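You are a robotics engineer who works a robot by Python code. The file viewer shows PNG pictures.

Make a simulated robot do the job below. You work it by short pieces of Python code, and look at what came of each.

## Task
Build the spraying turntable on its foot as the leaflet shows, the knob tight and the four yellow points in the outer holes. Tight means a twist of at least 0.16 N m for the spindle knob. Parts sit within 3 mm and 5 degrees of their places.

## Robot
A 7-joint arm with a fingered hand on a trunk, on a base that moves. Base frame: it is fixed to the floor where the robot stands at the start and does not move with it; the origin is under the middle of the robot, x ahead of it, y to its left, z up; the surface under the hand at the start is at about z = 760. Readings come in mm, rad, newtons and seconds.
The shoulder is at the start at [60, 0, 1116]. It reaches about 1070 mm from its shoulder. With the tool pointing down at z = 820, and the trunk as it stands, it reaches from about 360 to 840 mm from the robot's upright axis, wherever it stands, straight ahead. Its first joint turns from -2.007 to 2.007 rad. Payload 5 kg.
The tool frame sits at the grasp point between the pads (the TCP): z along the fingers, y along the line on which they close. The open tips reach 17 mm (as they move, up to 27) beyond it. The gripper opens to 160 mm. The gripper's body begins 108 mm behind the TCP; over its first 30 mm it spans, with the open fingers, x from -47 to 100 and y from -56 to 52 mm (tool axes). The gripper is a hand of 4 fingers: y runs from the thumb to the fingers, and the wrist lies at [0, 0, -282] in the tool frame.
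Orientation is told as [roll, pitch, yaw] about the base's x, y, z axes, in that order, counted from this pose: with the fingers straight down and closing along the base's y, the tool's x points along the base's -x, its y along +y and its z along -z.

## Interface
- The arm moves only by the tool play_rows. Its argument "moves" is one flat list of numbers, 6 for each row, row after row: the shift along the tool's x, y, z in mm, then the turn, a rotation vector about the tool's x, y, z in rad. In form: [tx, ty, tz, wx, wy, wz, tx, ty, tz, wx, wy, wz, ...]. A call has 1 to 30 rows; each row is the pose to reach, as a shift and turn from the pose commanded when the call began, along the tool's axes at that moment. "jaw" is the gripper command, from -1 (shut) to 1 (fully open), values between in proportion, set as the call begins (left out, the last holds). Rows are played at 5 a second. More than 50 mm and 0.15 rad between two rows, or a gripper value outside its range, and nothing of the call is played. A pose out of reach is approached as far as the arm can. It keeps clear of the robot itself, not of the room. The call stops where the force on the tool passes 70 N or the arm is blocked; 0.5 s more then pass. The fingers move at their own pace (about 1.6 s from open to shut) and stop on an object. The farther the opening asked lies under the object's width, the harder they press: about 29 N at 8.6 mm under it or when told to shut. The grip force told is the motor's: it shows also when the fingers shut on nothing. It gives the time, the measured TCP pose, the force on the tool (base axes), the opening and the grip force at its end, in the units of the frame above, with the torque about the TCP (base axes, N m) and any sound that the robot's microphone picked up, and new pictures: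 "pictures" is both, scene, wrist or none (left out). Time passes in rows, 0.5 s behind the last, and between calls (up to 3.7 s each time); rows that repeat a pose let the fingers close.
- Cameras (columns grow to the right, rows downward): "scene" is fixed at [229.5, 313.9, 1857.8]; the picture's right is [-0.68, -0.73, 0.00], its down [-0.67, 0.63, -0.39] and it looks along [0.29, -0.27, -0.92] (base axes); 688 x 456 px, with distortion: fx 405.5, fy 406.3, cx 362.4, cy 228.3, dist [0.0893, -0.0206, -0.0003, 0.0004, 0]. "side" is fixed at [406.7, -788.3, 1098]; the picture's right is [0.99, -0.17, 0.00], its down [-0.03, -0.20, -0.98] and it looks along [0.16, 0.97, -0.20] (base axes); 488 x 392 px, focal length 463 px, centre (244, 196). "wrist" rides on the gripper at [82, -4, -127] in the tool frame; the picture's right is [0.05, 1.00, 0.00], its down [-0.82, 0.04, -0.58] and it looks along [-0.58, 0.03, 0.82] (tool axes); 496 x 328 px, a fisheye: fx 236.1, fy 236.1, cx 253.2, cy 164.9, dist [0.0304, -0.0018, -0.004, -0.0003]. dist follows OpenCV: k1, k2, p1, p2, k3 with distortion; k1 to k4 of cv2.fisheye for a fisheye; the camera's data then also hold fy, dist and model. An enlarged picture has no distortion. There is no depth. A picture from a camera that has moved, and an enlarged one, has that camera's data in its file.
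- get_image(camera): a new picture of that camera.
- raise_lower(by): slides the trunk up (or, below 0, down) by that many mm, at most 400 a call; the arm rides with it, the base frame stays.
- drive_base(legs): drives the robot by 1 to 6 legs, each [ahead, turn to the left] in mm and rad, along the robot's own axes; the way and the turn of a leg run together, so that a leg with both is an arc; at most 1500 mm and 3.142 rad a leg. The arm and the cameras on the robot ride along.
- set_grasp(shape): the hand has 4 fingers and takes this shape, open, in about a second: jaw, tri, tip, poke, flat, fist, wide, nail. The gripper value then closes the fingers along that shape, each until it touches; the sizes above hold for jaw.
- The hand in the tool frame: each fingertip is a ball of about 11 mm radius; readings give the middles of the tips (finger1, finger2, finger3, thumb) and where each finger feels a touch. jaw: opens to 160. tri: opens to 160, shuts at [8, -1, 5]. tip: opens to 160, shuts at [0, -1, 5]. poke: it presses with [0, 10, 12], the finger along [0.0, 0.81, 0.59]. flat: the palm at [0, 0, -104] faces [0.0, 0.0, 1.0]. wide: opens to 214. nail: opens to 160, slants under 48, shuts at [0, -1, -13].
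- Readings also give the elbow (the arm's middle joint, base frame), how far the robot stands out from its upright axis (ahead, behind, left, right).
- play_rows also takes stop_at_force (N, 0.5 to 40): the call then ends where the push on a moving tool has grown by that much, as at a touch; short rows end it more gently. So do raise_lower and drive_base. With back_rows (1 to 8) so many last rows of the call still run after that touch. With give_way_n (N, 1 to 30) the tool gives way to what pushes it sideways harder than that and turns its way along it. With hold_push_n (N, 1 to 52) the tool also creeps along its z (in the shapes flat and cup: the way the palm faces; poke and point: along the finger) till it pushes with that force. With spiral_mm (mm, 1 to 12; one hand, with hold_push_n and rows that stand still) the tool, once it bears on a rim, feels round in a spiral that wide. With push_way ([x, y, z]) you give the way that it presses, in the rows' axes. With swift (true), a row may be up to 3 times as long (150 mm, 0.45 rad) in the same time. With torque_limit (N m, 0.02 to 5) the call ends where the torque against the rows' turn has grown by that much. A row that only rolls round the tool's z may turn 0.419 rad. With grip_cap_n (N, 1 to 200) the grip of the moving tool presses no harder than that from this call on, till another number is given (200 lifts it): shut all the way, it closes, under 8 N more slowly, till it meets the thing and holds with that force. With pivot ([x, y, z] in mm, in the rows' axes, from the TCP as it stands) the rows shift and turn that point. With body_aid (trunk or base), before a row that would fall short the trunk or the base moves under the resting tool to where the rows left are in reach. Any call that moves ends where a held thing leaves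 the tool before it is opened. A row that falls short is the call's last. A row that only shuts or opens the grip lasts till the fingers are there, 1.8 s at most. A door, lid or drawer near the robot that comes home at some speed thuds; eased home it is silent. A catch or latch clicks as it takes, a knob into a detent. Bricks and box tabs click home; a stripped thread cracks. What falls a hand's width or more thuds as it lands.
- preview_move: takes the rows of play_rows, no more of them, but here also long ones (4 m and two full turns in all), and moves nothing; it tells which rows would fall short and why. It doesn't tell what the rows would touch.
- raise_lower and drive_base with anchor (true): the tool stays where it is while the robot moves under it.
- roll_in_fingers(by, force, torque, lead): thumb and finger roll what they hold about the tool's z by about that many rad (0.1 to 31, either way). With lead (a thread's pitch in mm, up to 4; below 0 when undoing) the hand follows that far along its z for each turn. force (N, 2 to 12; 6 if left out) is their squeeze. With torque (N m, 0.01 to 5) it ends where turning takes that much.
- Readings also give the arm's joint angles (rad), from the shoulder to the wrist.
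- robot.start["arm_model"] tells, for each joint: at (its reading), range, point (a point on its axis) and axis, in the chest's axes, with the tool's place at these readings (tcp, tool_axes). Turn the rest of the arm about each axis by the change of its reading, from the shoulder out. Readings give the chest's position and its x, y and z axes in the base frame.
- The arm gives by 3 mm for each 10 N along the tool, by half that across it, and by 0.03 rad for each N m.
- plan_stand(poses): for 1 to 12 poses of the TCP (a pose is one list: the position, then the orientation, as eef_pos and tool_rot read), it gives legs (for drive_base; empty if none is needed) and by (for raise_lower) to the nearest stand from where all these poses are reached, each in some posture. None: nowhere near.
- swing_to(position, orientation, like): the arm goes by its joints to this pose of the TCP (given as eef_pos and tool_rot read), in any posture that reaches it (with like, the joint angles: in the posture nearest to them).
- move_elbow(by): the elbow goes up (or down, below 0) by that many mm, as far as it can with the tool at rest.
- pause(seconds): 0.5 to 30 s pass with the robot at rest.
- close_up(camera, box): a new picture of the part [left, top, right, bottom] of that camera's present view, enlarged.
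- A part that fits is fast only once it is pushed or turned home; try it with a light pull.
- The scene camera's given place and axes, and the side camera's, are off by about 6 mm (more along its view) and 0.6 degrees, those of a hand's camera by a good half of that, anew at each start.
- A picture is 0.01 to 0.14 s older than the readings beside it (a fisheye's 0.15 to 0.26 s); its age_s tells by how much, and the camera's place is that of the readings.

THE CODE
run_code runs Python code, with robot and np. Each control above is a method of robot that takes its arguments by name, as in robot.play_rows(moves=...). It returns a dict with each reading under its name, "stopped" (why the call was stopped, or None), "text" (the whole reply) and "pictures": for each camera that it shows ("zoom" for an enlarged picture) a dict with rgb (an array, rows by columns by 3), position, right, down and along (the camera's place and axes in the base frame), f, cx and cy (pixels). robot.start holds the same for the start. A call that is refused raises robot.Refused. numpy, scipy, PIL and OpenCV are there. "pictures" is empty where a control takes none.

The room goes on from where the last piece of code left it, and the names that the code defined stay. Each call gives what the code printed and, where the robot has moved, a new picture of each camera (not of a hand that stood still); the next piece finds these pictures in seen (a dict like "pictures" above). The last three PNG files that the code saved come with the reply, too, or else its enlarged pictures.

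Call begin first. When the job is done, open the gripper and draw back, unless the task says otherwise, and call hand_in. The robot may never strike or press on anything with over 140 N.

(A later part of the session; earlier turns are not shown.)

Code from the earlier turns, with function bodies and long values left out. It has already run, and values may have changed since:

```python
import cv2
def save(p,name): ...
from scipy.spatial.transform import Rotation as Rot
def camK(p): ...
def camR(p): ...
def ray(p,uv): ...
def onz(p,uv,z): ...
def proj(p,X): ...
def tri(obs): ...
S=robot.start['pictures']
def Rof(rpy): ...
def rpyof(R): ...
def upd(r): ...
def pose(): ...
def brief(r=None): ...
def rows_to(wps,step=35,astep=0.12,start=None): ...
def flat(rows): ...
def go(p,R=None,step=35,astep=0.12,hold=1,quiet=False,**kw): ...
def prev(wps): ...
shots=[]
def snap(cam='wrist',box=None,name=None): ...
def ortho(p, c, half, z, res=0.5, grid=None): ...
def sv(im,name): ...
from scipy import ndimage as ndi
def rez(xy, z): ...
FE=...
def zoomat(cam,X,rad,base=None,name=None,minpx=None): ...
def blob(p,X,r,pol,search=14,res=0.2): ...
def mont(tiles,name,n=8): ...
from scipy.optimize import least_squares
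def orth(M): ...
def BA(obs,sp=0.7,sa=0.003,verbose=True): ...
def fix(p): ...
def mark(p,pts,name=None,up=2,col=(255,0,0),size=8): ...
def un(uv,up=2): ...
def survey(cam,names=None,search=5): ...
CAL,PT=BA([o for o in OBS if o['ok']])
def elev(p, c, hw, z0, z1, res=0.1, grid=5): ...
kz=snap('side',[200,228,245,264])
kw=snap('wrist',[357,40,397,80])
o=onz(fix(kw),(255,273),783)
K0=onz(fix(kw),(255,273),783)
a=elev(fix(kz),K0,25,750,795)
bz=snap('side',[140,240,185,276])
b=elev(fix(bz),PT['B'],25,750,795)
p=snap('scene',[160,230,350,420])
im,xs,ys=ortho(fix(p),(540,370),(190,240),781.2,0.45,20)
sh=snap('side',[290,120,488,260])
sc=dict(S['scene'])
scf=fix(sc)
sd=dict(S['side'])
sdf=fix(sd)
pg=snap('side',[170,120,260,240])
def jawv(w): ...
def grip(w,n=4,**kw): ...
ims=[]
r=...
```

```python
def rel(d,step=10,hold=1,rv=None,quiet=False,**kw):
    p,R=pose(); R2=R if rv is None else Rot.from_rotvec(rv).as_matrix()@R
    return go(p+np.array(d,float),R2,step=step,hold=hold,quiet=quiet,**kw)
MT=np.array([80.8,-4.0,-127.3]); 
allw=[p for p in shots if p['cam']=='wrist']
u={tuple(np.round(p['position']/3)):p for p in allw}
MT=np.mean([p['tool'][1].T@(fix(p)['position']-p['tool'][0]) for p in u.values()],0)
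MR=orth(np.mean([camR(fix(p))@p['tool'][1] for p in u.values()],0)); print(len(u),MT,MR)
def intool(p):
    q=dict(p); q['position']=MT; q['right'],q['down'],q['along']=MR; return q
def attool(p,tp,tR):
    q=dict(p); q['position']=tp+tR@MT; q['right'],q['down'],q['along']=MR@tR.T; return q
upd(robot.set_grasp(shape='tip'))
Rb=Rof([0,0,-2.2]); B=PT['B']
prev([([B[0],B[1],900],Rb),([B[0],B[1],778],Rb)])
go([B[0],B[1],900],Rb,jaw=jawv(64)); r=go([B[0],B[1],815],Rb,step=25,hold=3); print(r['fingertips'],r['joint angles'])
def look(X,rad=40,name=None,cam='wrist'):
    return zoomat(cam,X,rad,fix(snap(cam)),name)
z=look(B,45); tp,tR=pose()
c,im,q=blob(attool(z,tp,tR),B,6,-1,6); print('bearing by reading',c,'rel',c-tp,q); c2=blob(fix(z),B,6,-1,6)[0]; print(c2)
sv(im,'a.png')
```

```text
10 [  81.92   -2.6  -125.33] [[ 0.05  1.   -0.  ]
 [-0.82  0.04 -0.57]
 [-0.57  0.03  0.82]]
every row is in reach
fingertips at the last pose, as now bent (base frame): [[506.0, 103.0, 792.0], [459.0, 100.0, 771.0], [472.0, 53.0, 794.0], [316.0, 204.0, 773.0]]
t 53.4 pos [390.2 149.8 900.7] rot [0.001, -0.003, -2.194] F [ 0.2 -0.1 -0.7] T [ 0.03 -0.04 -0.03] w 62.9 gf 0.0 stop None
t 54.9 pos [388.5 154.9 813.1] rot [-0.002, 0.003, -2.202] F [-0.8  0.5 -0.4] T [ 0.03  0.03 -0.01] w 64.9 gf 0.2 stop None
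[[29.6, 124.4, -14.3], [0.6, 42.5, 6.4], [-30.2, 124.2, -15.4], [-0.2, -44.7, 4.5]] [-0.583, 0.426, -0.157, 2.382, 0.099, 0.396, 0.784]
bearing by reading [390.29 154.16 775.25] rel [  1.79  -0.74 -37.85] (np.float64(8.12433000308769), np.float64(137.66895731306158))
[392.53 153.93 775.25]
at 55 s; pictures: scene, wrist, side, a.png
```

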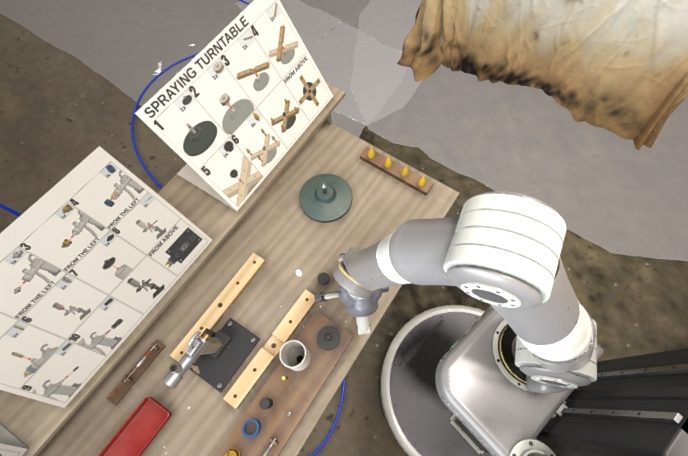

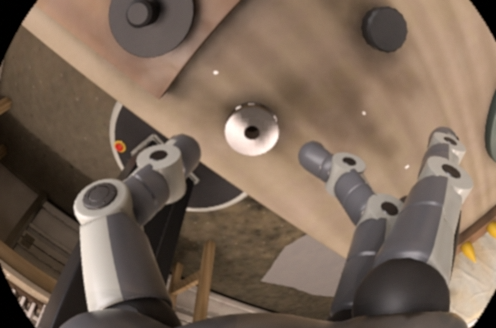

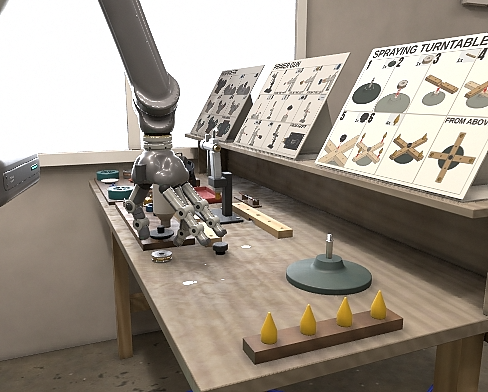

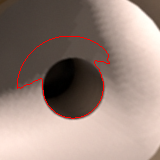

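```python
def circ(p,X,r,search=4,res=0.1,arc=None,sign=0,free=True,band=0.8):
    X=np.array(X,float); im,xs,ys=ortho(p,X,r+search+2.5,X[2],res)
    g=ndi.gaussian_filter(im.astype(float),(1.5,1.5,0)); g=np.sqrt(g.clip(0)).mean(2) 
    th=np.linspace(0,2*np.pi,120,endpoint=False) if arc is None else np.linspace(arc[0],arc[1],90)
    U=np.c_[np.cos(th),np.sin(th)]
    def samp(P): return ndi.map_coordinates(g,[(xs[0]-P[...,0])/res,(ys[0]-P[...,1])/res],order=1,mode='nearest')
    sg=(lambda d:np.abs(d)) if sign==0 else (lambda d:sign*d)
    o=np.arange(-search,search+.01,0.25); C=X[:2]+np.stack(np.meshgrid(o,o),-1).reshape(-1,1,2)
    d=sg(samp(C+U*(r+0.35))-samp(C+U*(r-0.35))); sc_=np.sqrt(d.clip(0,3)).sum(1); c=C[sc_.argmax(),0]; rr=r
    for it in range(2):
        ts=np.arange(-band,band+.001,0.04); pr=samp(c+U[:,None,:]*(rr+ts)[None,:,None]); d=sg(np.gradient(pr,axis=1))
        k=d.argmax(1); w=d.max(1); ok=(k>0)&(k<len(ts)-1)&(w>0.25*np.percentile(w,70))
        E=(c+U*(rr+ts[k])[:,None])[ok]
        s=least_squares(lambda x:np.linalg.norm(E-x[:2],axis=1)-(x[2] if free else r),np.r_[c,rr],loss='cauchy',f_scale=0.08); c=s.x[:2]; rr=s.x[2] if free else r
    im=im.copy()
    for e in E: cv2.circle(im,(int((ys[0]-e[1])/res),int((xs[0]-e[0])/res)),1,(255,0,0),-1)
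    cv2.drawMarker(im,(int((ys[0]-c[1])/res),int((xs[0]-c[0])/res)),(0,255,0),cv2.MARKER_CROSS,9,1)
    return np.r_[c,X[2]],im,(round(rr,2),int((np.abs(s.fun)<0.15).sum()))
RAD={'wA':9.0,'w1':1.5,'w2':1.58,'w3':1.5,'w4':1.61,'w5':2.17}
def locate(names=('wA','w1','w2','w3','w4','w5'),extra=(),verbose=True):
    # true tool pose in the frame of the marks
    tp,tR=pose(); base=snap('wrist'); bf=fix(base)
    R2=camR(bf).T@MR; tp2=bf['position']-R2@MT
    tp=(tp+tp2)/2; tR=orth(tR+R2); obs=list(extra); used=[]
    for n in names:
        X,r,pol=FE[n]; z=zoomat('wrist',X,20,attool(base,tp,tR))
        if z is None: continue
        q=attool(z,tp,tR); c,im,qq=blob(q,X,r,pol,4)
        if c is None or abs(qq[0]-RAD[n])>0.3 or qq[1]<25: continue
        obs.append((X,z,proj(q,c)[0])); used.append(n)
    def res(x):
        R=Rot.from_rotvec(x[3:]).as_matrix()@tR; out=[]
        for X,z,uv in obs:
            o,v=ray(attool(z,tp+x[:3],R),uv); e=X-o; out+=list((e-v*(e@v))/0.1)
        return np.r_[out,x[:3]/0.6,x[3:]/0.002]
    s=least_squares(res,np.zeros(6),loss='soft_l1',f_scale=2,x_scale=[1,1,1,.003,.003,.003])
    P=tp+s.x[:3]; R=Rot.from_rotvec(s.x[3:]).as_matrix()@tR
    if verbose: print('located',P,np.round(rpyof(R),4).tolist(),used,'max res',round(np.abs(s.fun).max(),1),'reading',pose()[0])
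    return P,R
P,R=locate()
c,im,q=circ(attool(z,P,R),B,6.3,sign=1); c2,im2,q2=circ(attool(z,P,R),B,21); print(c,q,c2,q2); sv(im2,'a.png')
```

```text
located [390.27 154.01 813.91] [0.0005, 0.0028, -2.2034] ['w3', 'w4', 'w5'] max res 1.4 reading [388.5 154.9 813.1]
[389.07 151.55 775.25] (np.float64(6.1), 118) [389.12 151.61 775.25] (np.float64(20.98), 84)
at 55 s; pictures: a.png
```

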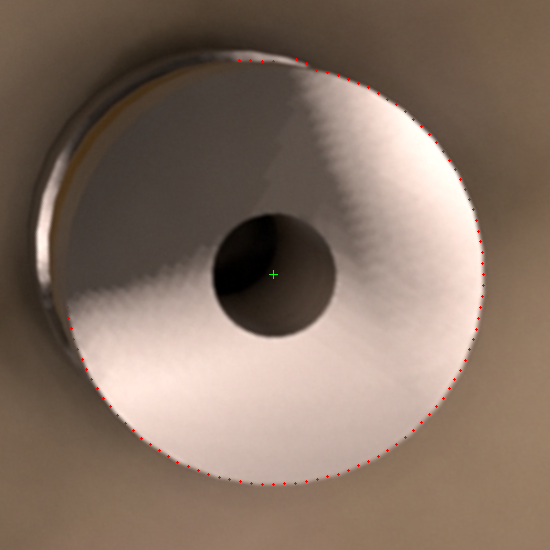

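```python
rel([B[0]-P[0],B[1]-P[1],786-P[2]],step=10,hold=2)
P,R=locate()
r=rel([B[0]-P[0],B[1]-P[1],-12],step=1.0,stop_at_force=2.5); print(r['text'])
P,R=locate()
zz=look(B,60,'a.png','side')
```

```text
t 56.1 pos [387.9 150.8 787.8] rot [0.0, 0.003, -2.202] F [-0.2 -0.3  0.1] T [0.   0.04 0.01] w 64.9 gf 0.1 stop None
located [388.8  150.92 786.5 ] [0.0004, 0.003, -2.2037] ['w3', 'w4'] max res 1.9 reading [387.9 150.8 787.8]
t 58.9 pos [388.1 151.7 777.8] rot [0.0, 0.003, -2.204] F [-0.1 -0.1  1.3] T [-0.01 -0.02 -0.02] w 65.0 gf 0.0 stop stopped in row 12: the force on the tool changed by as much as was asked; the commanded pose now lies on the row's line, as far along as the tool got
time_s: 58.9
eef_pos: [388.1, 151.7, 777.8]
tool_rot: [0.0, 0.003, -2.204]
contact_force: [-0.1, -0.1, 1.3]
torque: [-0.01, -0.02, -0.02]
grip_width: 65.0
finger_force: 0.0
shape: tip
fingertips: [[29.6, 124.4, -14.3], [0.6, 42.5, 6.4], [-30.2, 124.2, -15.4], [-0.2, -44.7, 4.5]]
touch: [-, [-1.7, 41.6, 18.0], -, -]
joint angles: [-0.536, 0.524, -0.11, 2.379, 0.161, 0.284, 0.775]
elbow: [260.7, 111.9, 1431.9]
joints allow a turn about the tool's z of: [3.491, -4.887]
trunk travel left (down, up): [-726.0, 264.0]
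robot x, y, heading: [4.5, -2.4, -0.0]
stands out: [524.0, 302.0, 345.0, 345.0]
chest position: [0.2, -0.5, 1116.6]
chest axes: [[1.0, 0.0, 0.0], [0.0, 1.0, -0.0001], [0.0, 0.0001, 1.0]]
stopped in row 12: the force on the tool changed by as much as was asked; the commanded pose now lies on the row's line, as far along as the tool got
located [389.49 151.56 778.81] [0.0005, 0.003, -2.2045] ['w3', 'w4'] max res 1.6 reading [388.1 151.7 777.8]
at 59 s; pictures: scene, wrist, side, a.png
```

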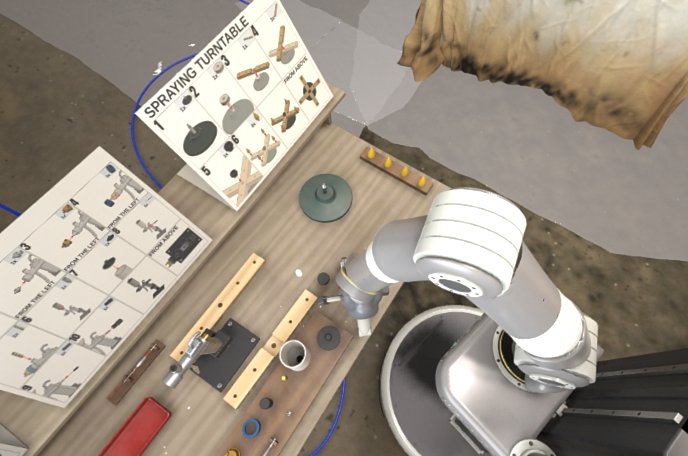

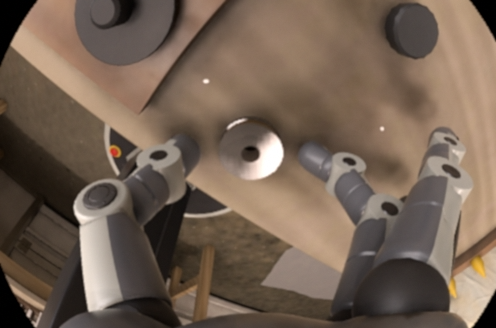

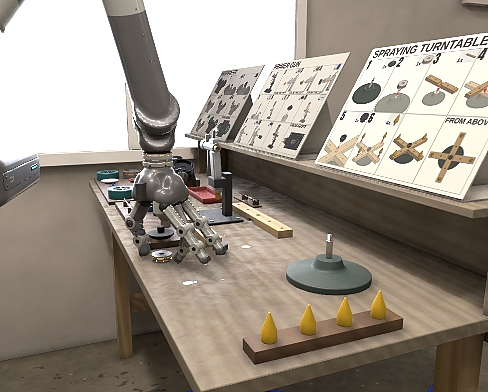

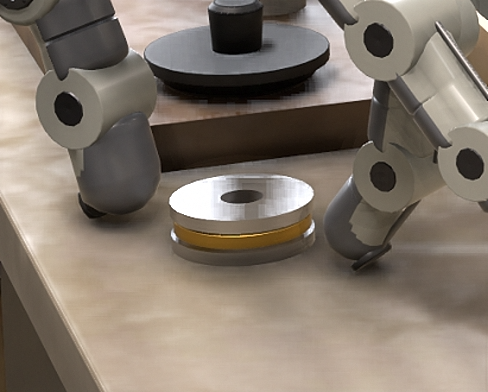

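```python
r=upd(robot.play_rows(moves=[0,0,-0.3,0,0,0]*8,jaw=jawv(30),grip_cap_n=10)); print(r['text'])
zz=look(B,60,'a.png','side')
r=rel([0,0,20],step=5,hold=2); print(r['fingertips'],r.get('touch'))
zz=look(B+[0,0,20],60,'b.png','side'); zw=look(B+[0,0,20],45,'c.png')
```

```text
time_s: 61.2
eef_pos: [386.5, 153.0, 777.9]
tool_rot: [0.0, 0.003, -2.202]
contact_force: [-0.4, 0.1, -0.4]
mean force: [-0.32, 0.01, 0.27]
torque: [-0.02, -0.04, 0.02]
grip_width: 36.4
finger_force: 9.9
shape: tip
fingertips: [[29.8, 99.9, 2.6], [-0.3, 27.7, 5.4], [-29.6, 93.8, 4.1], [-0.1, -30.7, 3.8]]
touch: [-, [1.0, 20.2, 5.5], -, [-1.1, -21.1, 4.8]]
joint angles: [-0.536, 0.524, -0.11, 2.379, 0.161, 0.284, 0.777]
elbow: [260.7, 111.9, 1431.9]
joints allow a turn about the tool's z of: [3.491, -4.887]
trunk travel left (down, up): [-726.0, 264.0]
robot x, y, heading: [4.5, -2.4, -0.0]
stands out: [502.0, 302.0, 345.0, 345.0]
chest position: [0.2, -0.4, 1116.6]
chest axes: [[1.0, 0.0, 0.0], [0.0, 1.0, -0.0002], [0.0, 0.0002, 1.0]]
t 62.5 pos [386.3 151.7 798.7] rot [0.0, 0.003, -2.202] F [-1.1  0.1 -0.8] T [-0.01  0.01 -0.01] w 36.4 gf 10.3 stop None
[[29.8, 97.3, 3.7], [-0.3, 27.7, 5.4], [-29.6, 93.8, 4.1], [-0.1, -30.7, 3.8]] [None, [1.3, 20.7, 6.1], None, [-1.1, -21.1, 5.2]]
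at 63 s; pictures: scene, wrist, side, a.png, b.png, c.png
```

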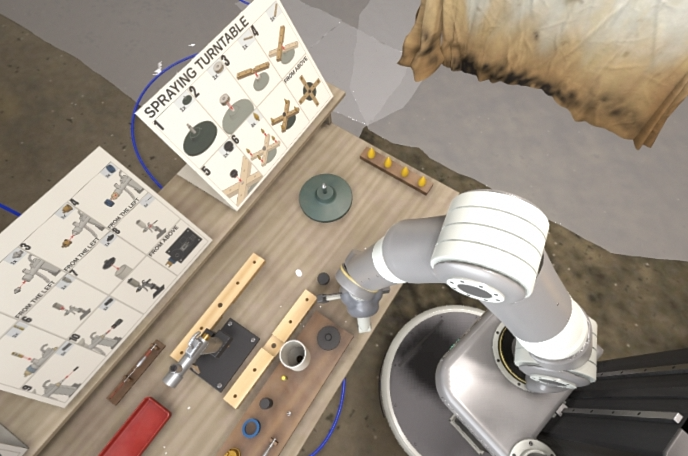

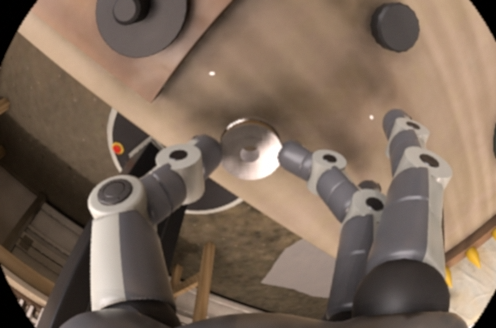

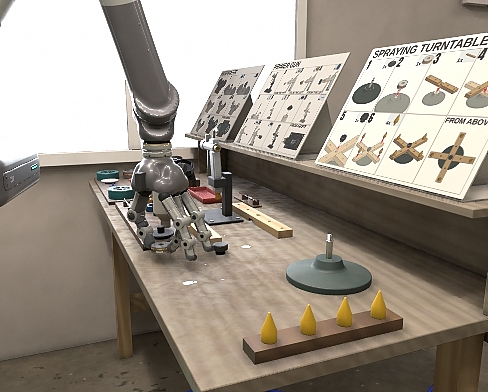

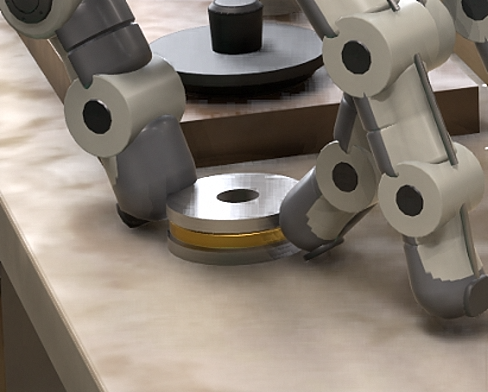

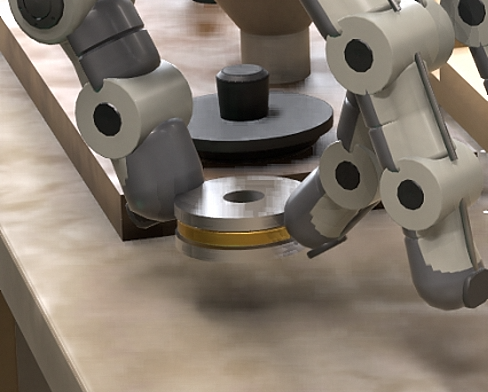

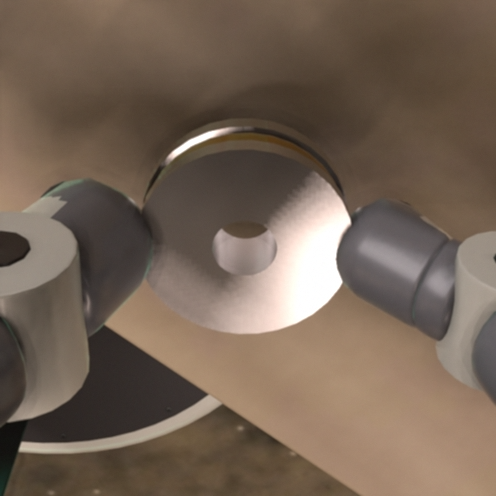

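```python
SP=PT['SP']; RS=Rof([0,0,0.25])
go([400,140,900],step=25,quiet=True); go([520,40,900],Rof([0,0,-1.0]),quiet=True); go([600,0,895],RS,quiet=True)
r=go([SP[0]-15,SP[1],890],RS,step=20,hold=3); print(r['fingertips'],r.get('touch'),r['joint angles'])
P,R=locate()
zs=look(P+[0,0,-15],50,'a.png','side'); zw=look(P+[5,0,-15],45,'b.png')
```

```text
t 70.7 pos [684.4  -1.2 888.4] rot [0.001, -0.006, 0.251] F [ 0.6  0.2 -1.1] T [0.04 0.03 0.05] w 36.4 gf 10.0 stop None
[[29.8, 96.3, 4.1], [-0.3, 27.7, 5.4], [-29.6, 93.8, 4.1], [-0.1, -30.7, 3.8]] [None, [1.0, 20.1, 6.6], None, [-0.9, -21.3, 5.8]] [0.138, 0.74, 0.201, 1.494, -0.459, 1.079, -1.998]
located [684.84   0.02 889.24] [0.0021, -0.0043, 0.2505] ['wA', 'w1', 'w2'] max res 1.3 reading [684.4  -1.2 888.4]
at 71 s; pictures: scene, wrist, side, a.png, b.png
```

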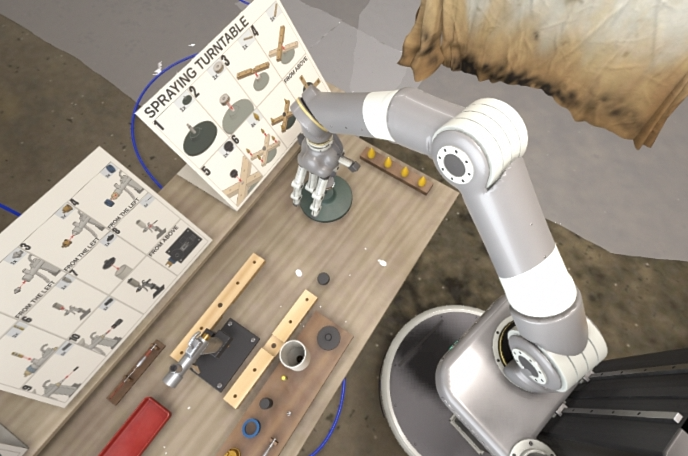

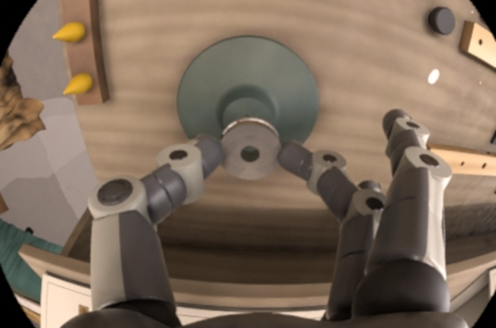

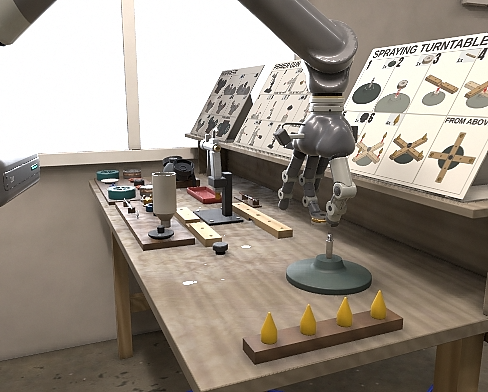

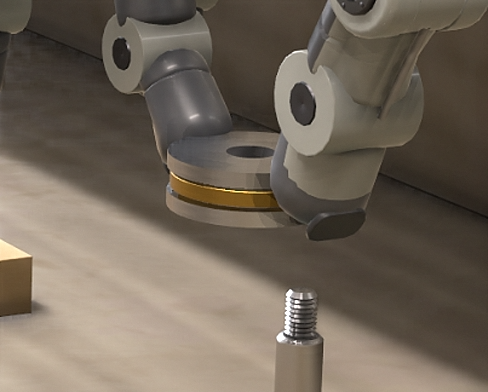

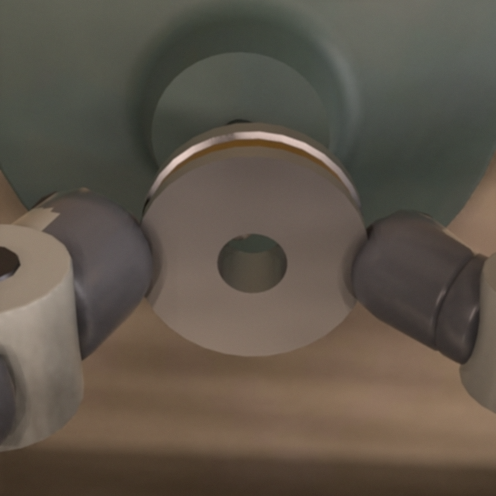

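```python
def ring(c,r,n=np.array([0,0,1.])):
    n=np.array(n,float)/np.linalg.norm(n); a=np.cross(n,[0,1,0]); a/=np.linalg.norm(a); b=np.cross(n,a)
    t=np.linspace(0,2*np.pi,61)[:,None]; return np.array(c)+r*(np.cos(t)*a+np.sin(t)*b)
def markm(p,curves,up=2,col=(255,0,0)):
    im=cv2.resize(p['rgb'].astype(np.uint8),None,fx=up,fy=up,interpolation=cv2.INTER_CUBIC)
    for X in curves:
        uv=(proj(p,X)+0.5)*up-0.5
        if len(uv)==1: cv2.drawMarker(im,tuple(int(round(v)) for v in uv[0]),col,cv2.MARKER_CROSS,9,1)
        else:
            for u in uv: cv2.circle(im,tuple(int(round(v*8)) for v in u),8,col,-1,cv2.LINE_AA,3)
    return im
W=attool(zw,P,R)
c,im,q=circ(W,P+[0,0,-3.6],6.1,sign=1); print(c,q, R.T@(c-P))
X,e=tri([(W,proj(W,c)[0]),(fix(zs),(250,152))]); print(X,e,R.T@(X-P))
h,im,q=circ(W,[SP[0],SP[1],801.4],24,search=2,arc=(np.pi*0.6+.25,np.pi*1.4+.25)); print('hub',h,q)
cv=[ring(X,6.1),ring(X,21),ring(X-[0,0,14],21),ring(SP,3),ring([SP[0],SP[1],801.4],24)]
sv(markm(fix(zs),cv),'a.png'); sv(markm(W,cv),'b.png')
```

```text
[685.34  -0.5  885.64] (np.float64(6.23), 117) [-0.34 -0.64  3.6 ]
[685.44  -0.47 885.46] [0.01, 0.01] [-0.44 -0.63  3.78]
hub [700.47   0.09 801.4 ] (np.float64(23.9), 78)
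at 71 s; pictures: a.png, b.png
```

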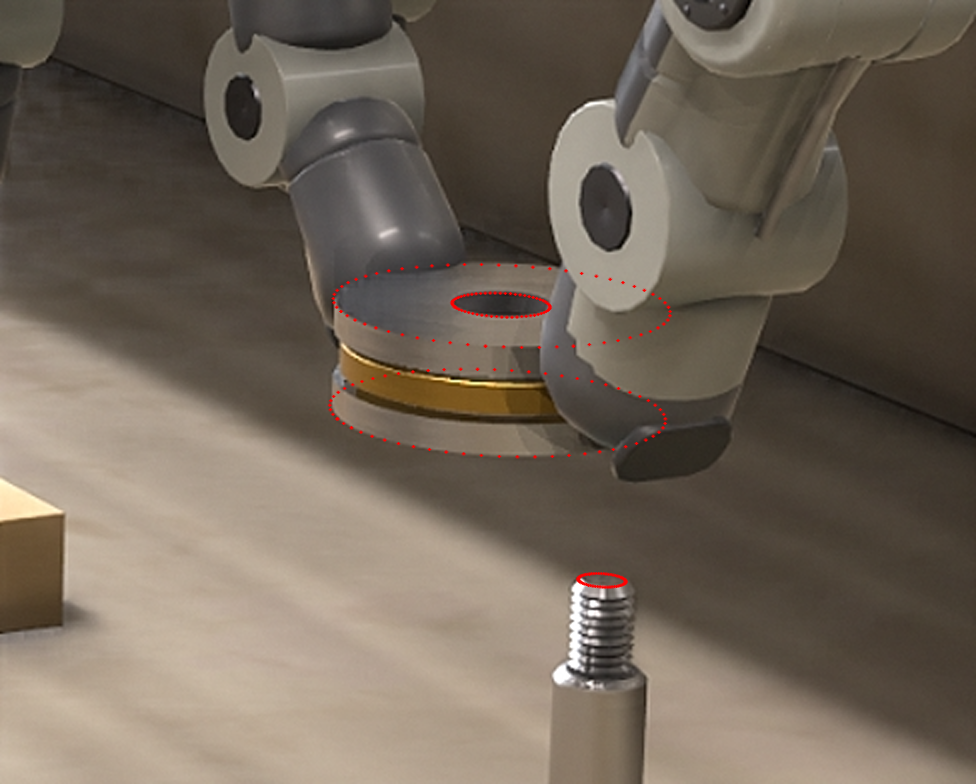

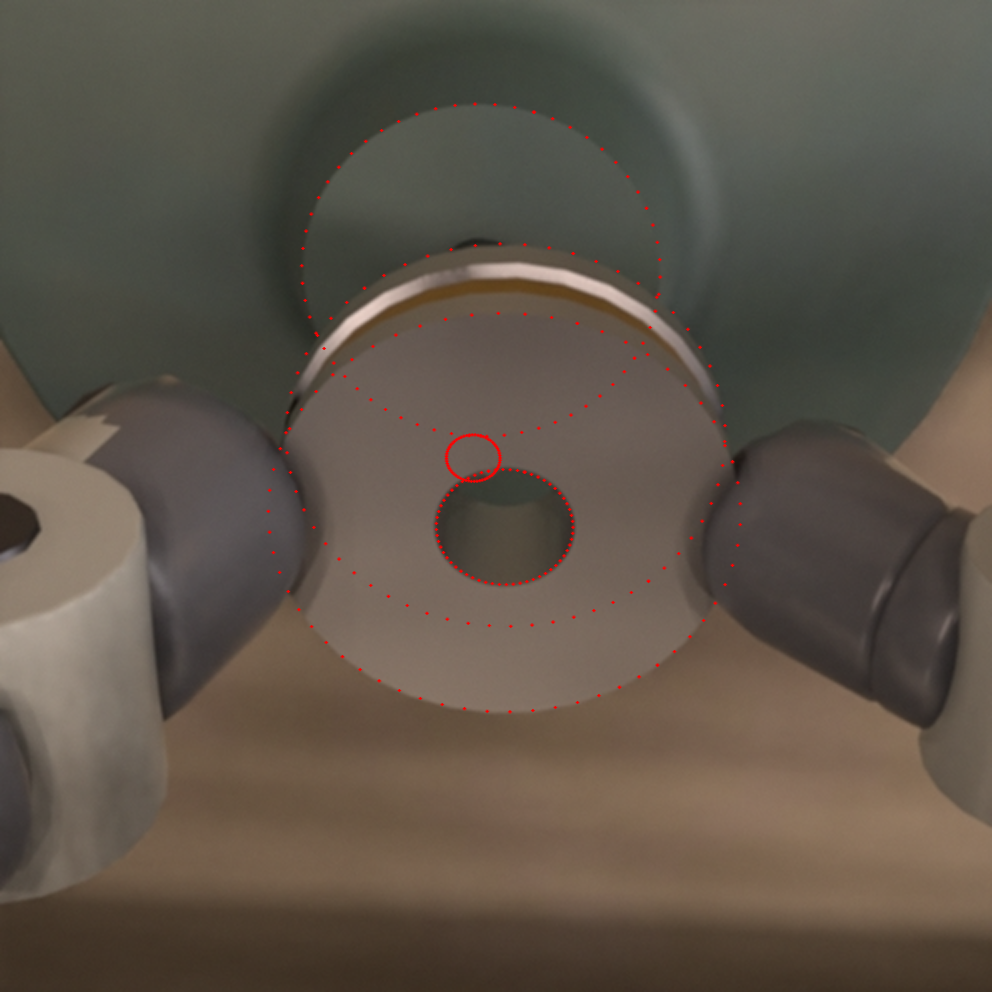

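```python
OFF=R.T@(X-P)
def held(off): return P+R@off
rel([SP[0]-X[0],SP[1]-X[1],0],step=8,hold=0,quiet=True,rv=[-0.002,0.004,0]); rel([0,0,-19],step=6,hold=2)
P,R=locate(); X=held(OFF); print(X)
rel([SP[0]-X[0],SP[1]-X[1],0],hold=1,quiet=True)
r=rel([0,0,-13],step=2,stop_at_force=3,hold=2)
P,R=locate(); X=held(OFF); print(X)
zw=look(X,35); W=attool(zw,P,R); c,im,q=circ(W,X,21,search=2); print(c,q); sv(markm(W,[ring(X,6.1),ring(SP,3)],1),'a.png')
```

```text
t 72.8 pos [700.4   0.5 869. ] rot [0.001, -0.006, 0.251] F [-0.3  0.1 -1. ] T [0.02 0.02 0.02] w 36.4 gf 10.0 stop None
located [700.23   0.79 869.69] [0.0012, -0.005, 0.2505] ['wA', 'w2'] max res 0.4 reading [700.4   0.5 869. ]
[700.83   0.29 865.92]
t 75.3 pos [699.9   1.  856.9] rot [0.001, -0.006, 0.251] F [-0.3 -0.3 -0.8] T [0.01 0.03 0.  ] w 36.4 gf 9.7 stop None
located [700.46   0.83 857.19] [0.0022, -0.0043, 0.2509] ['wA'] max res 0.9 reading [699.9   1.  856.9]
[701.06   0.35 853.41]
[701.06   0.36 853.41] (np.float64(21.0), 76)
at 75 s; pictures: scene, wrist, side, a.png
```

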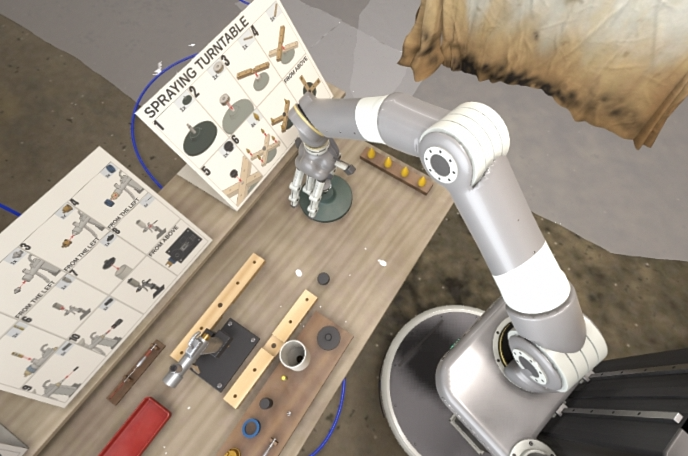

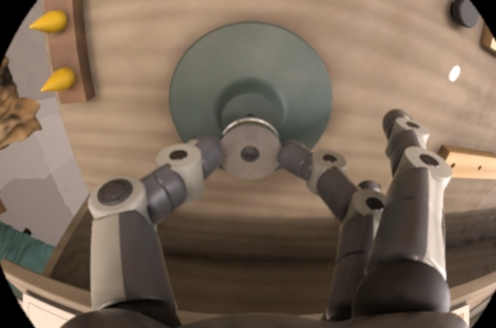

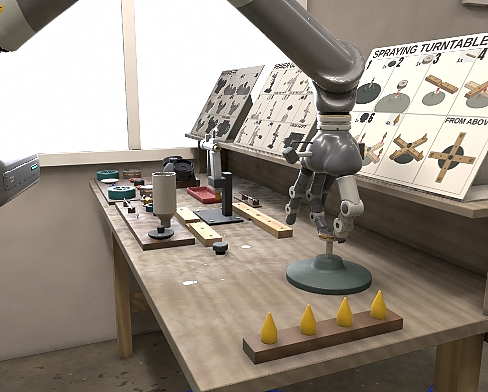

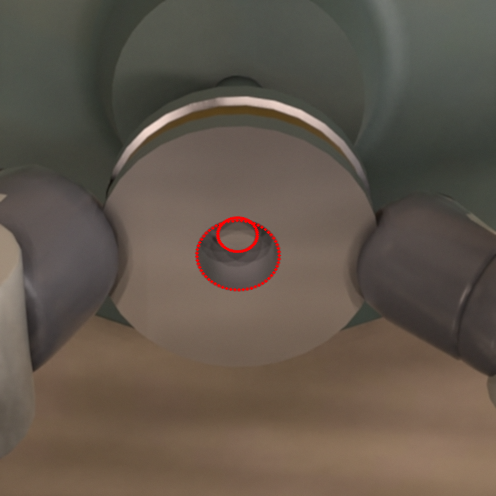

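```python
rel([-0.4,-0.25,0],hold=0,quiet=True)
r=rel([0,0,-39.5],step=2,stop_at_force=3,hold=2); print(r.get('touch'), r['text'].split('\n')[-1])
P,R=locate(); X=held(OFF); print(X)
zs=look(X,40); sv(markm(fix(zs),[ring([SP[0],SP[1],815.4],21),ring([SP[0],SP[1],801.4],21)]),'a.png')
```

```text
t 80.4 pos [700.2   0.2 819.1] rot [0.001, -0.006, 0.251] F [0.7 0.2 0.2] T [0.02 0.04 0.02] w 36.4 gf 9.9 stop None
[None, [1.1, 19.9, 5.5], None, [-0.8, -21.4, 5.1]] chest axes: [[1.0, 0.0, -0.0001], [0.0, 1.0, -0.0001], [0.0001, 0.0001, 1.0]]
located [699.99   0.19 818.95] [0.0014, -0.0052, 0.251] ['wA'] max res 0.5 reading [700.2   0.2 819.1]
[700.6   -0.3  815.18]
at 80 s; pictures: scene, wrist, side, a.png
```

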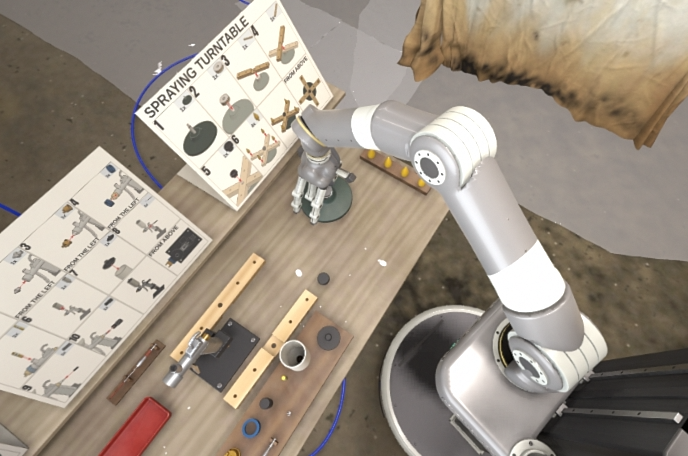

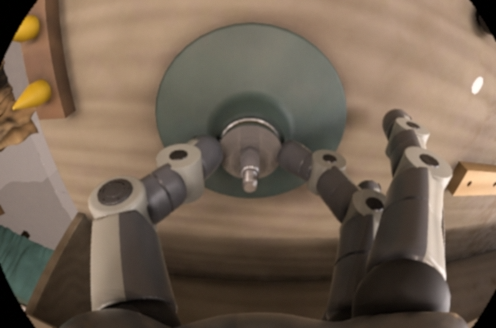

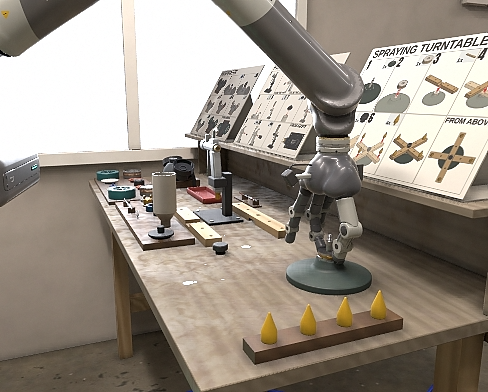

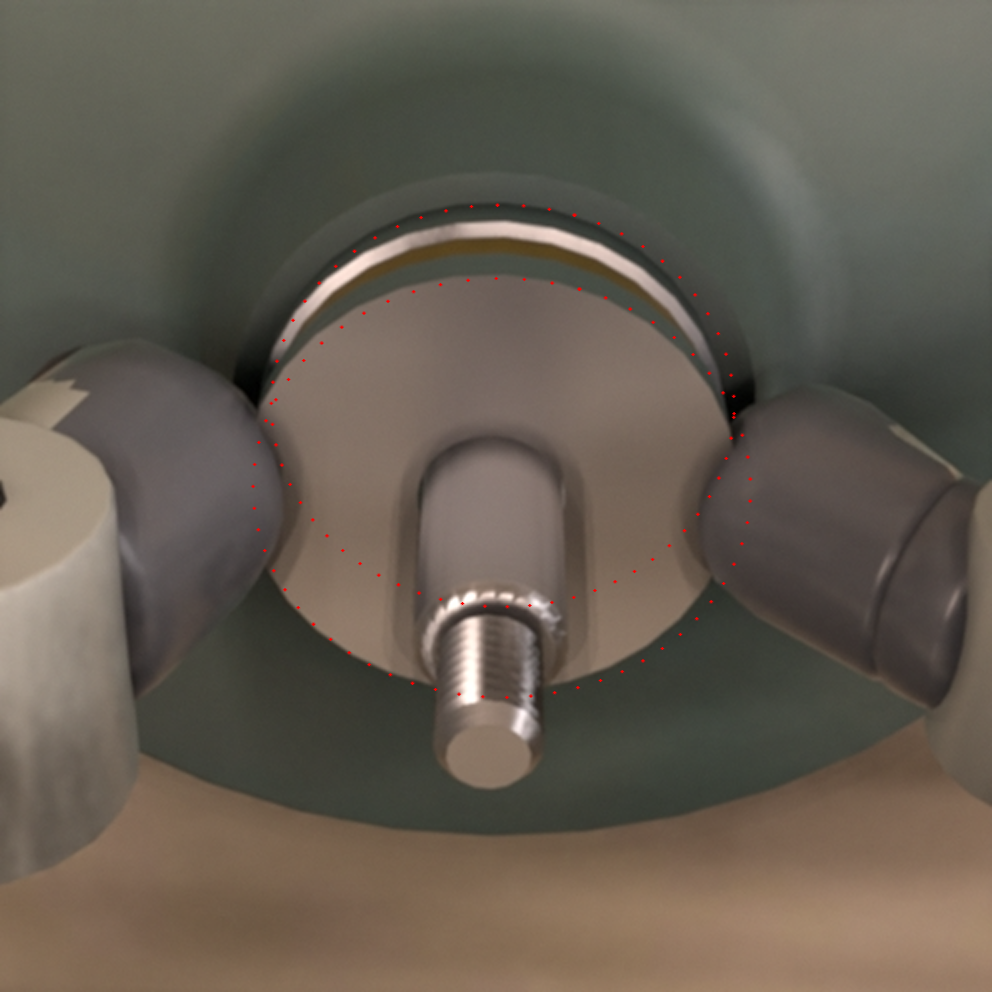

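```python
r=rel([0,0,-2.5],step=0.5,stop_at_force=3,hold=2)
r=grip(62,5); brief()
rel([0,0,70],step=15,quiet=True); go([600,30,910],RS,hold=2)
zs=look([SP[0],SP[1],820],40,cam='side'); sv(elev(fix(zs),SP,35,785,855),'a.png')
print([onz(fix(sh),un(uv),761.5) for uv in [(100,470),(500,650),(780,775)]])
```

```text
t 81.9 pos [700.3   0.3 819. ] rot [0.001, -0.006, 0.251] F [-0.6  0.1  1.5] T [-0.02  0.02  0.  ] w 36.4 gf 10.4 stop stopped in row 5: the force on the tool changed by as much as was asked; the commanded pose now lies on the row's line, as far along as the tool got
t 83.8 pos [700.4   0.3 818.8] rot [0.001, -0.006, 0.251] F [-0.2 -0.7 -0.5] T [-0.03  0.02  0.02] w 61.4 gf 0.0 stop None
t 86.9 pos [598.2  31.4 909.9] rot [0.003, 0.0, 0.251] F [-0.3  0.6  0.4] T [-0.03 -0.03  0.  ] w 62.0 gf 0.1 stop None
[array([846.63, 579.42, 761.5 ]), array([923.27, 187.46, 761.5 ]), array([958.15,  13.5 , 761.5 ])]
at 87 s; pictures: scene, wrist, side, a.png
```

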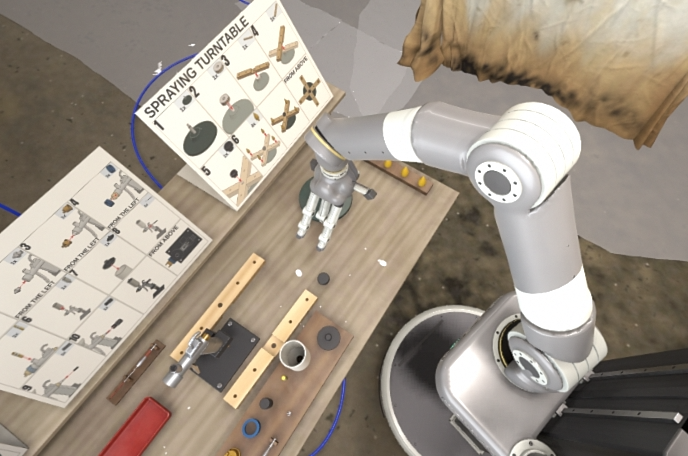

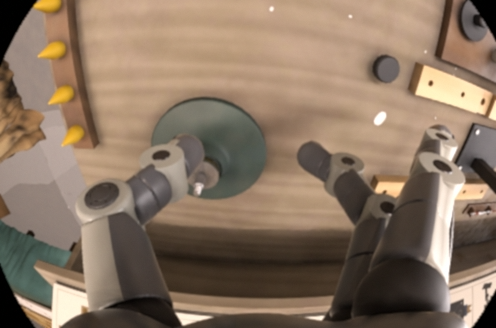

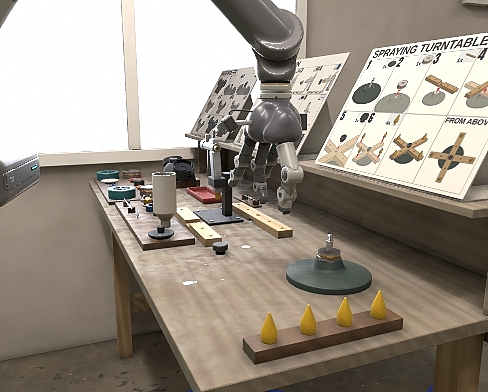

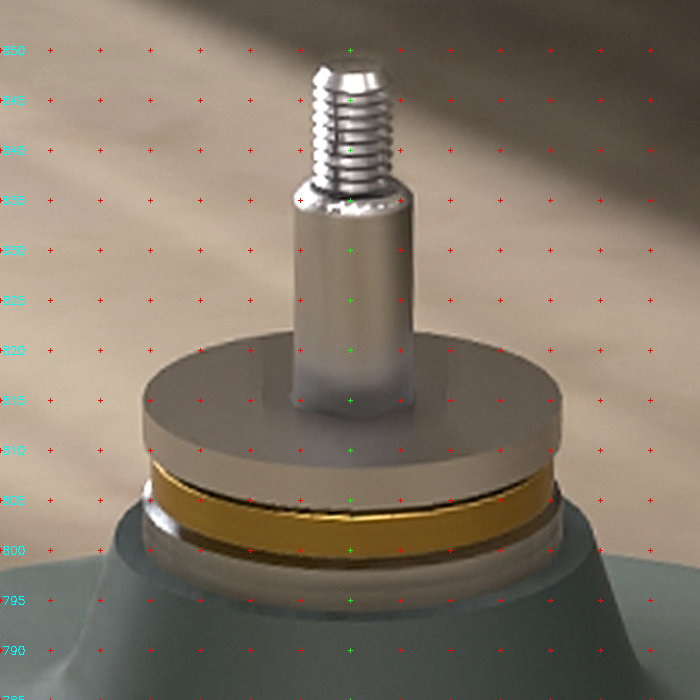

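```python
go([560,150,950],RS,quiet=True)
upd(robot.set_grasp(shape='jaw'))
go([520,220,950],Rof([0,0,0.9]),hold=2)
P,R=locate()
z=look([460,280,775],90); W=attool(z,P,R); save(z,'a.png')
p=snap('scene',[280,280,360,360]); save(p,'b.png'); pS=fix(p)
p=snap('side',[165,215,235,260]); save(p,'c.png'); pD=fix(p)
```

```text
t 91.1 pos [521.2 217.7 950.7] rot [0.005, -0.002, 0.895] F [-0.2  0.7 -0.1] T [0.01 0.03 0.  ] w 159.6 gf 0.1 stop None
located [521.78 217.7  951.27] [0.0044, -0.0021, 0.8964] ['wA', 'w1', 'w2', 'w3'] max res 0.9 reading [521.2 217.7 950.7]
at 91 s; pictures: scene, wrist, side, a.png, b.png, c.png
```

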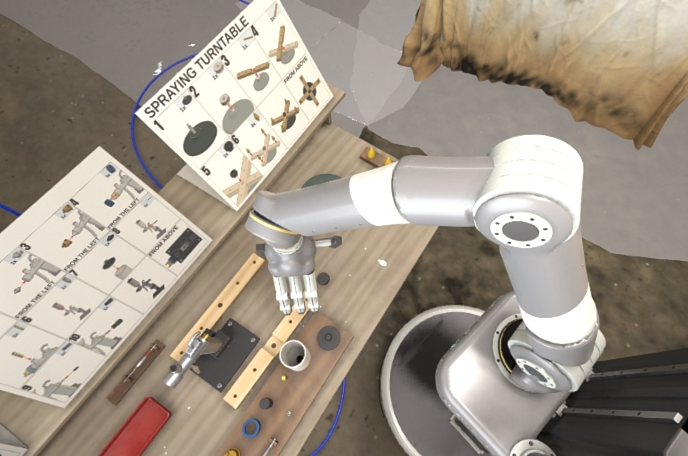

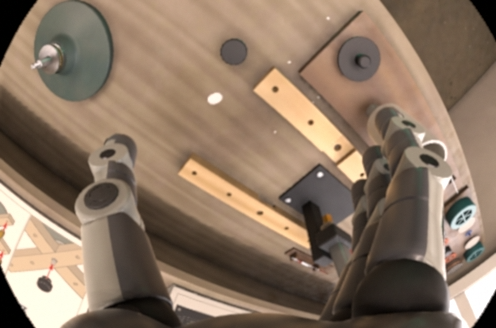

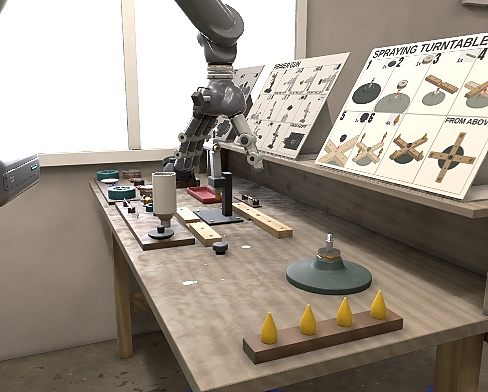

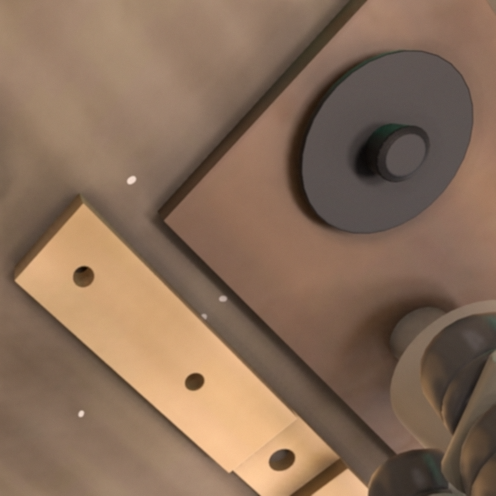

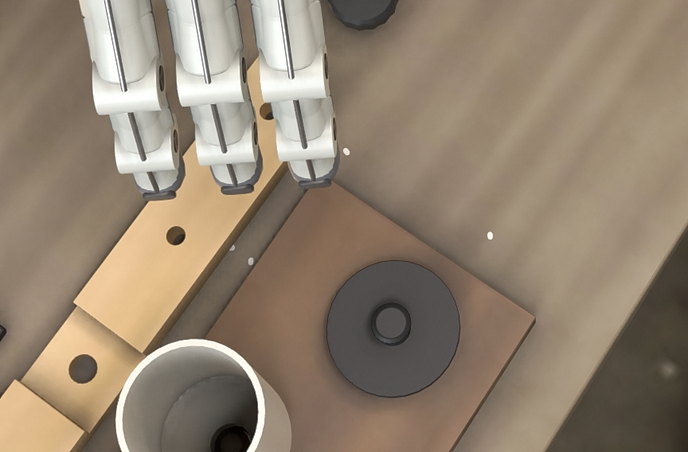

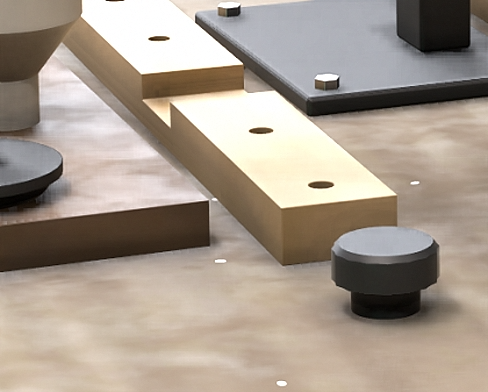

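```python
Lc=PT['L3'].copy(); Ld=(PT['L5']-PT['L1']); Ld[2]=0; Ld/=np.linalg.norm(Ld); Ln=np.array([Ld[1],-Ld[0],0])
def lb(X): d=np.array(X)-Lc; return np.array([d@Ld,d@Ln,X[2]])
X,e=tri([(W,(163,218)),(pD,(209,201))]); print('board corner',X,e,lb(X))
for uv in [(280,337),(390,452)]: print(lb(onz(W,uv,X[2])))
for uv in [(85,203),(15,277),(298,418),(232,472)]: print('bar',lb(onz(W,uv,781.1)))
print('plate',lb(onz(pD,(310,100),767)),lb(onz(pD,(310,115),761.5)))
print('cup',lb([398.2,351.3,911]),'knob',lb([514.9,171.5,783]), np.arctan2(Ld[1],Ld[0]))
```

```text
board corner [464.11 242.35 777.08] [0.17, 0.17] [-131.32  -36.29  777.08]
[-56.12 -37.7  777.08]
[ 31.31 -38.17 777.08]
bar [-159.09  -20.21  781.1 ]
bar [-160.33   18.83  781.1 ]
bar [-19.99 -19.88 781.1 ]
bar [-19.43  18.73 781.1 ]
plate [ 10.71  43.4  767.  ] [  9.28  42.87 761.5 ]
cup [-10.89 -77.66 911.  ] knob [-211.31   -1.65  783.  ] 1.7840547459816554
at 91 s; pictures: none, as the robot has not moved
```

```python
def fromlb(t,n,z): X=Lc+Ld*t+Ln*n; X[2]=z; return X
RL=Rof([0,0,np.arctan2(Ld[1],Ld[0])-np.pi])
T=fromlb(-149,11,780.5); print(T)
go([530,170,950],Rof([0,0,-0.3]),jaw=jawv(70),quiet=True); go([T[0],T[1],930],RL,quiet=True)
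r=go([T[0],T[1],810],RL,step=20,hold=3); print(r['fingertips'],r['joint angles'])
P,R=locate()
zs=look(P+[0,0,-10],90,'a.png','side')
```

```text
[514.08 235.08 780.5 ]
t 98.0 pos [514.1 235.5 808.1] rot [-0.003, -0.004, -1.356] F [-0.6 -0.9  1. ] T [-0.02 -0.01  0.02] w 70.4 gf 0.1 stop None
[[30.6, 45.1, 5.3], [0.0, 45.2, 6.1], [-30.4, 44.7, 6.0], [-0.5, -49.6, 4.2]] [-0.499, 0.653, -0.023, 1.916, -0.15, 0.667, 0.079]
located [515.45 236.35 808.68] [-0.0019, -0.0034, -1.3581] ['w1', 'w2', 'w3', 'w4', 'w5'] max res 1.7 reading [514.1 235.5 808.1]
at 98 s; pictures: scene, wrist, side, a.png
```

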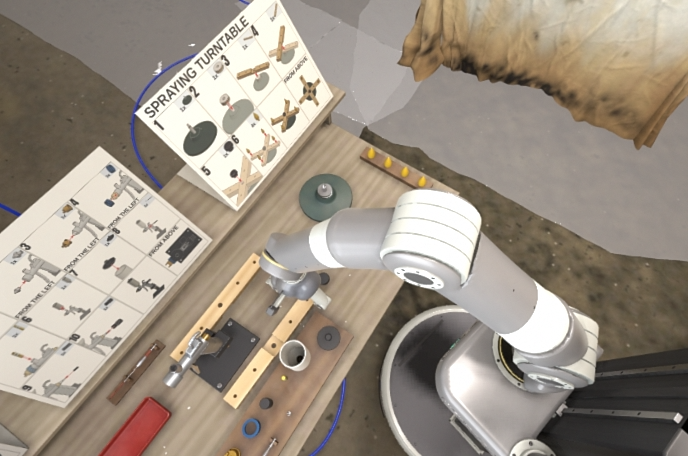

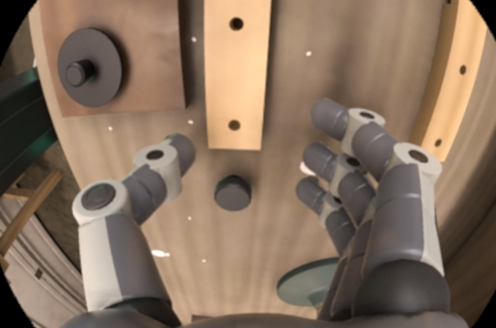

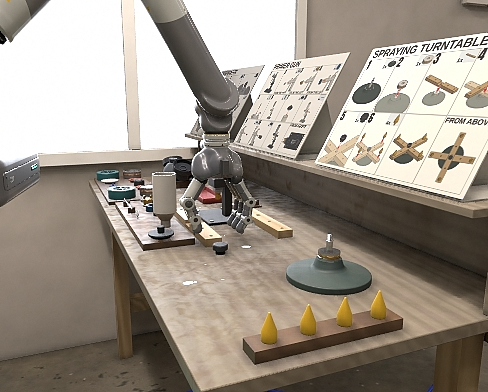

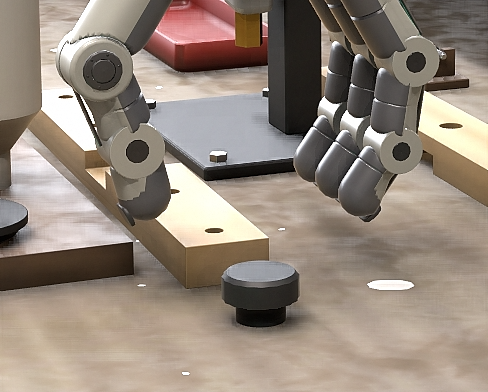

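```python
rel([T[0]-P[0],T[1]-P[1],0],hold=0,quiet=True)
r=rel([0,0,781.5-P[2]],step=3,stop_at_force=3,hold=1); print(r.get('touch'))
P,R=locate(); print(lb(P))
if not r['stopped']:
    r=rel(Ln*32+Ld*1.5,step=2,stop_at_force=4,hold=1); print(r.get('touch'))
    rel(-Ln*4,hold=0,quiet=True); rel([0,0,35],hold=2)
    P,R=locate(('w2','w3','w4','w5','wA'))
```

```text
t 100.9 pos [514.  232.6 782.4] rot [-0.003, -0.004, -1.356] F [-0.1  0.3 -1.2] T [ 0.01 -0.02 -0.02] w 70.4 gf 0.1 stop None
None
located [515.19 234.92 783.3 ] [-0.0028, -0.0035, -1.3589] ['w1', 'w3', 'w4', 'w5'] max res 1.6 reading [514.  232.6 782.4]
[-149.39   12.05  783.3 ]
t 104.7 pos [544.5 242.5 783.8] rot [-0.003, -0.004, -1.356] F [ 0.  -0.8 -0.1] T [-0.01 -0.04  0.03] w 69.8 gf 0.1 stop None
None
t 106.5 pos [539.5 242.6 817.4] rot [-0.003, -0.004, -1.356] F [ 1.   0.3 -0.5] T [ 0.02  0.   -0.04] w 70.0 gf 0.0 stop None
located [540.26 242.74 817.79] [0.0007, -0.0025, -1.3584] ['w2', 'w3', 'w4', 'w5', 'wA'] max res 1.2 reading [539.5 242.6 817.4]
at 107 s; pictures: scene, wrist, side, 329_zoom.png, 330_zoom.png, 331_zoom.png
```

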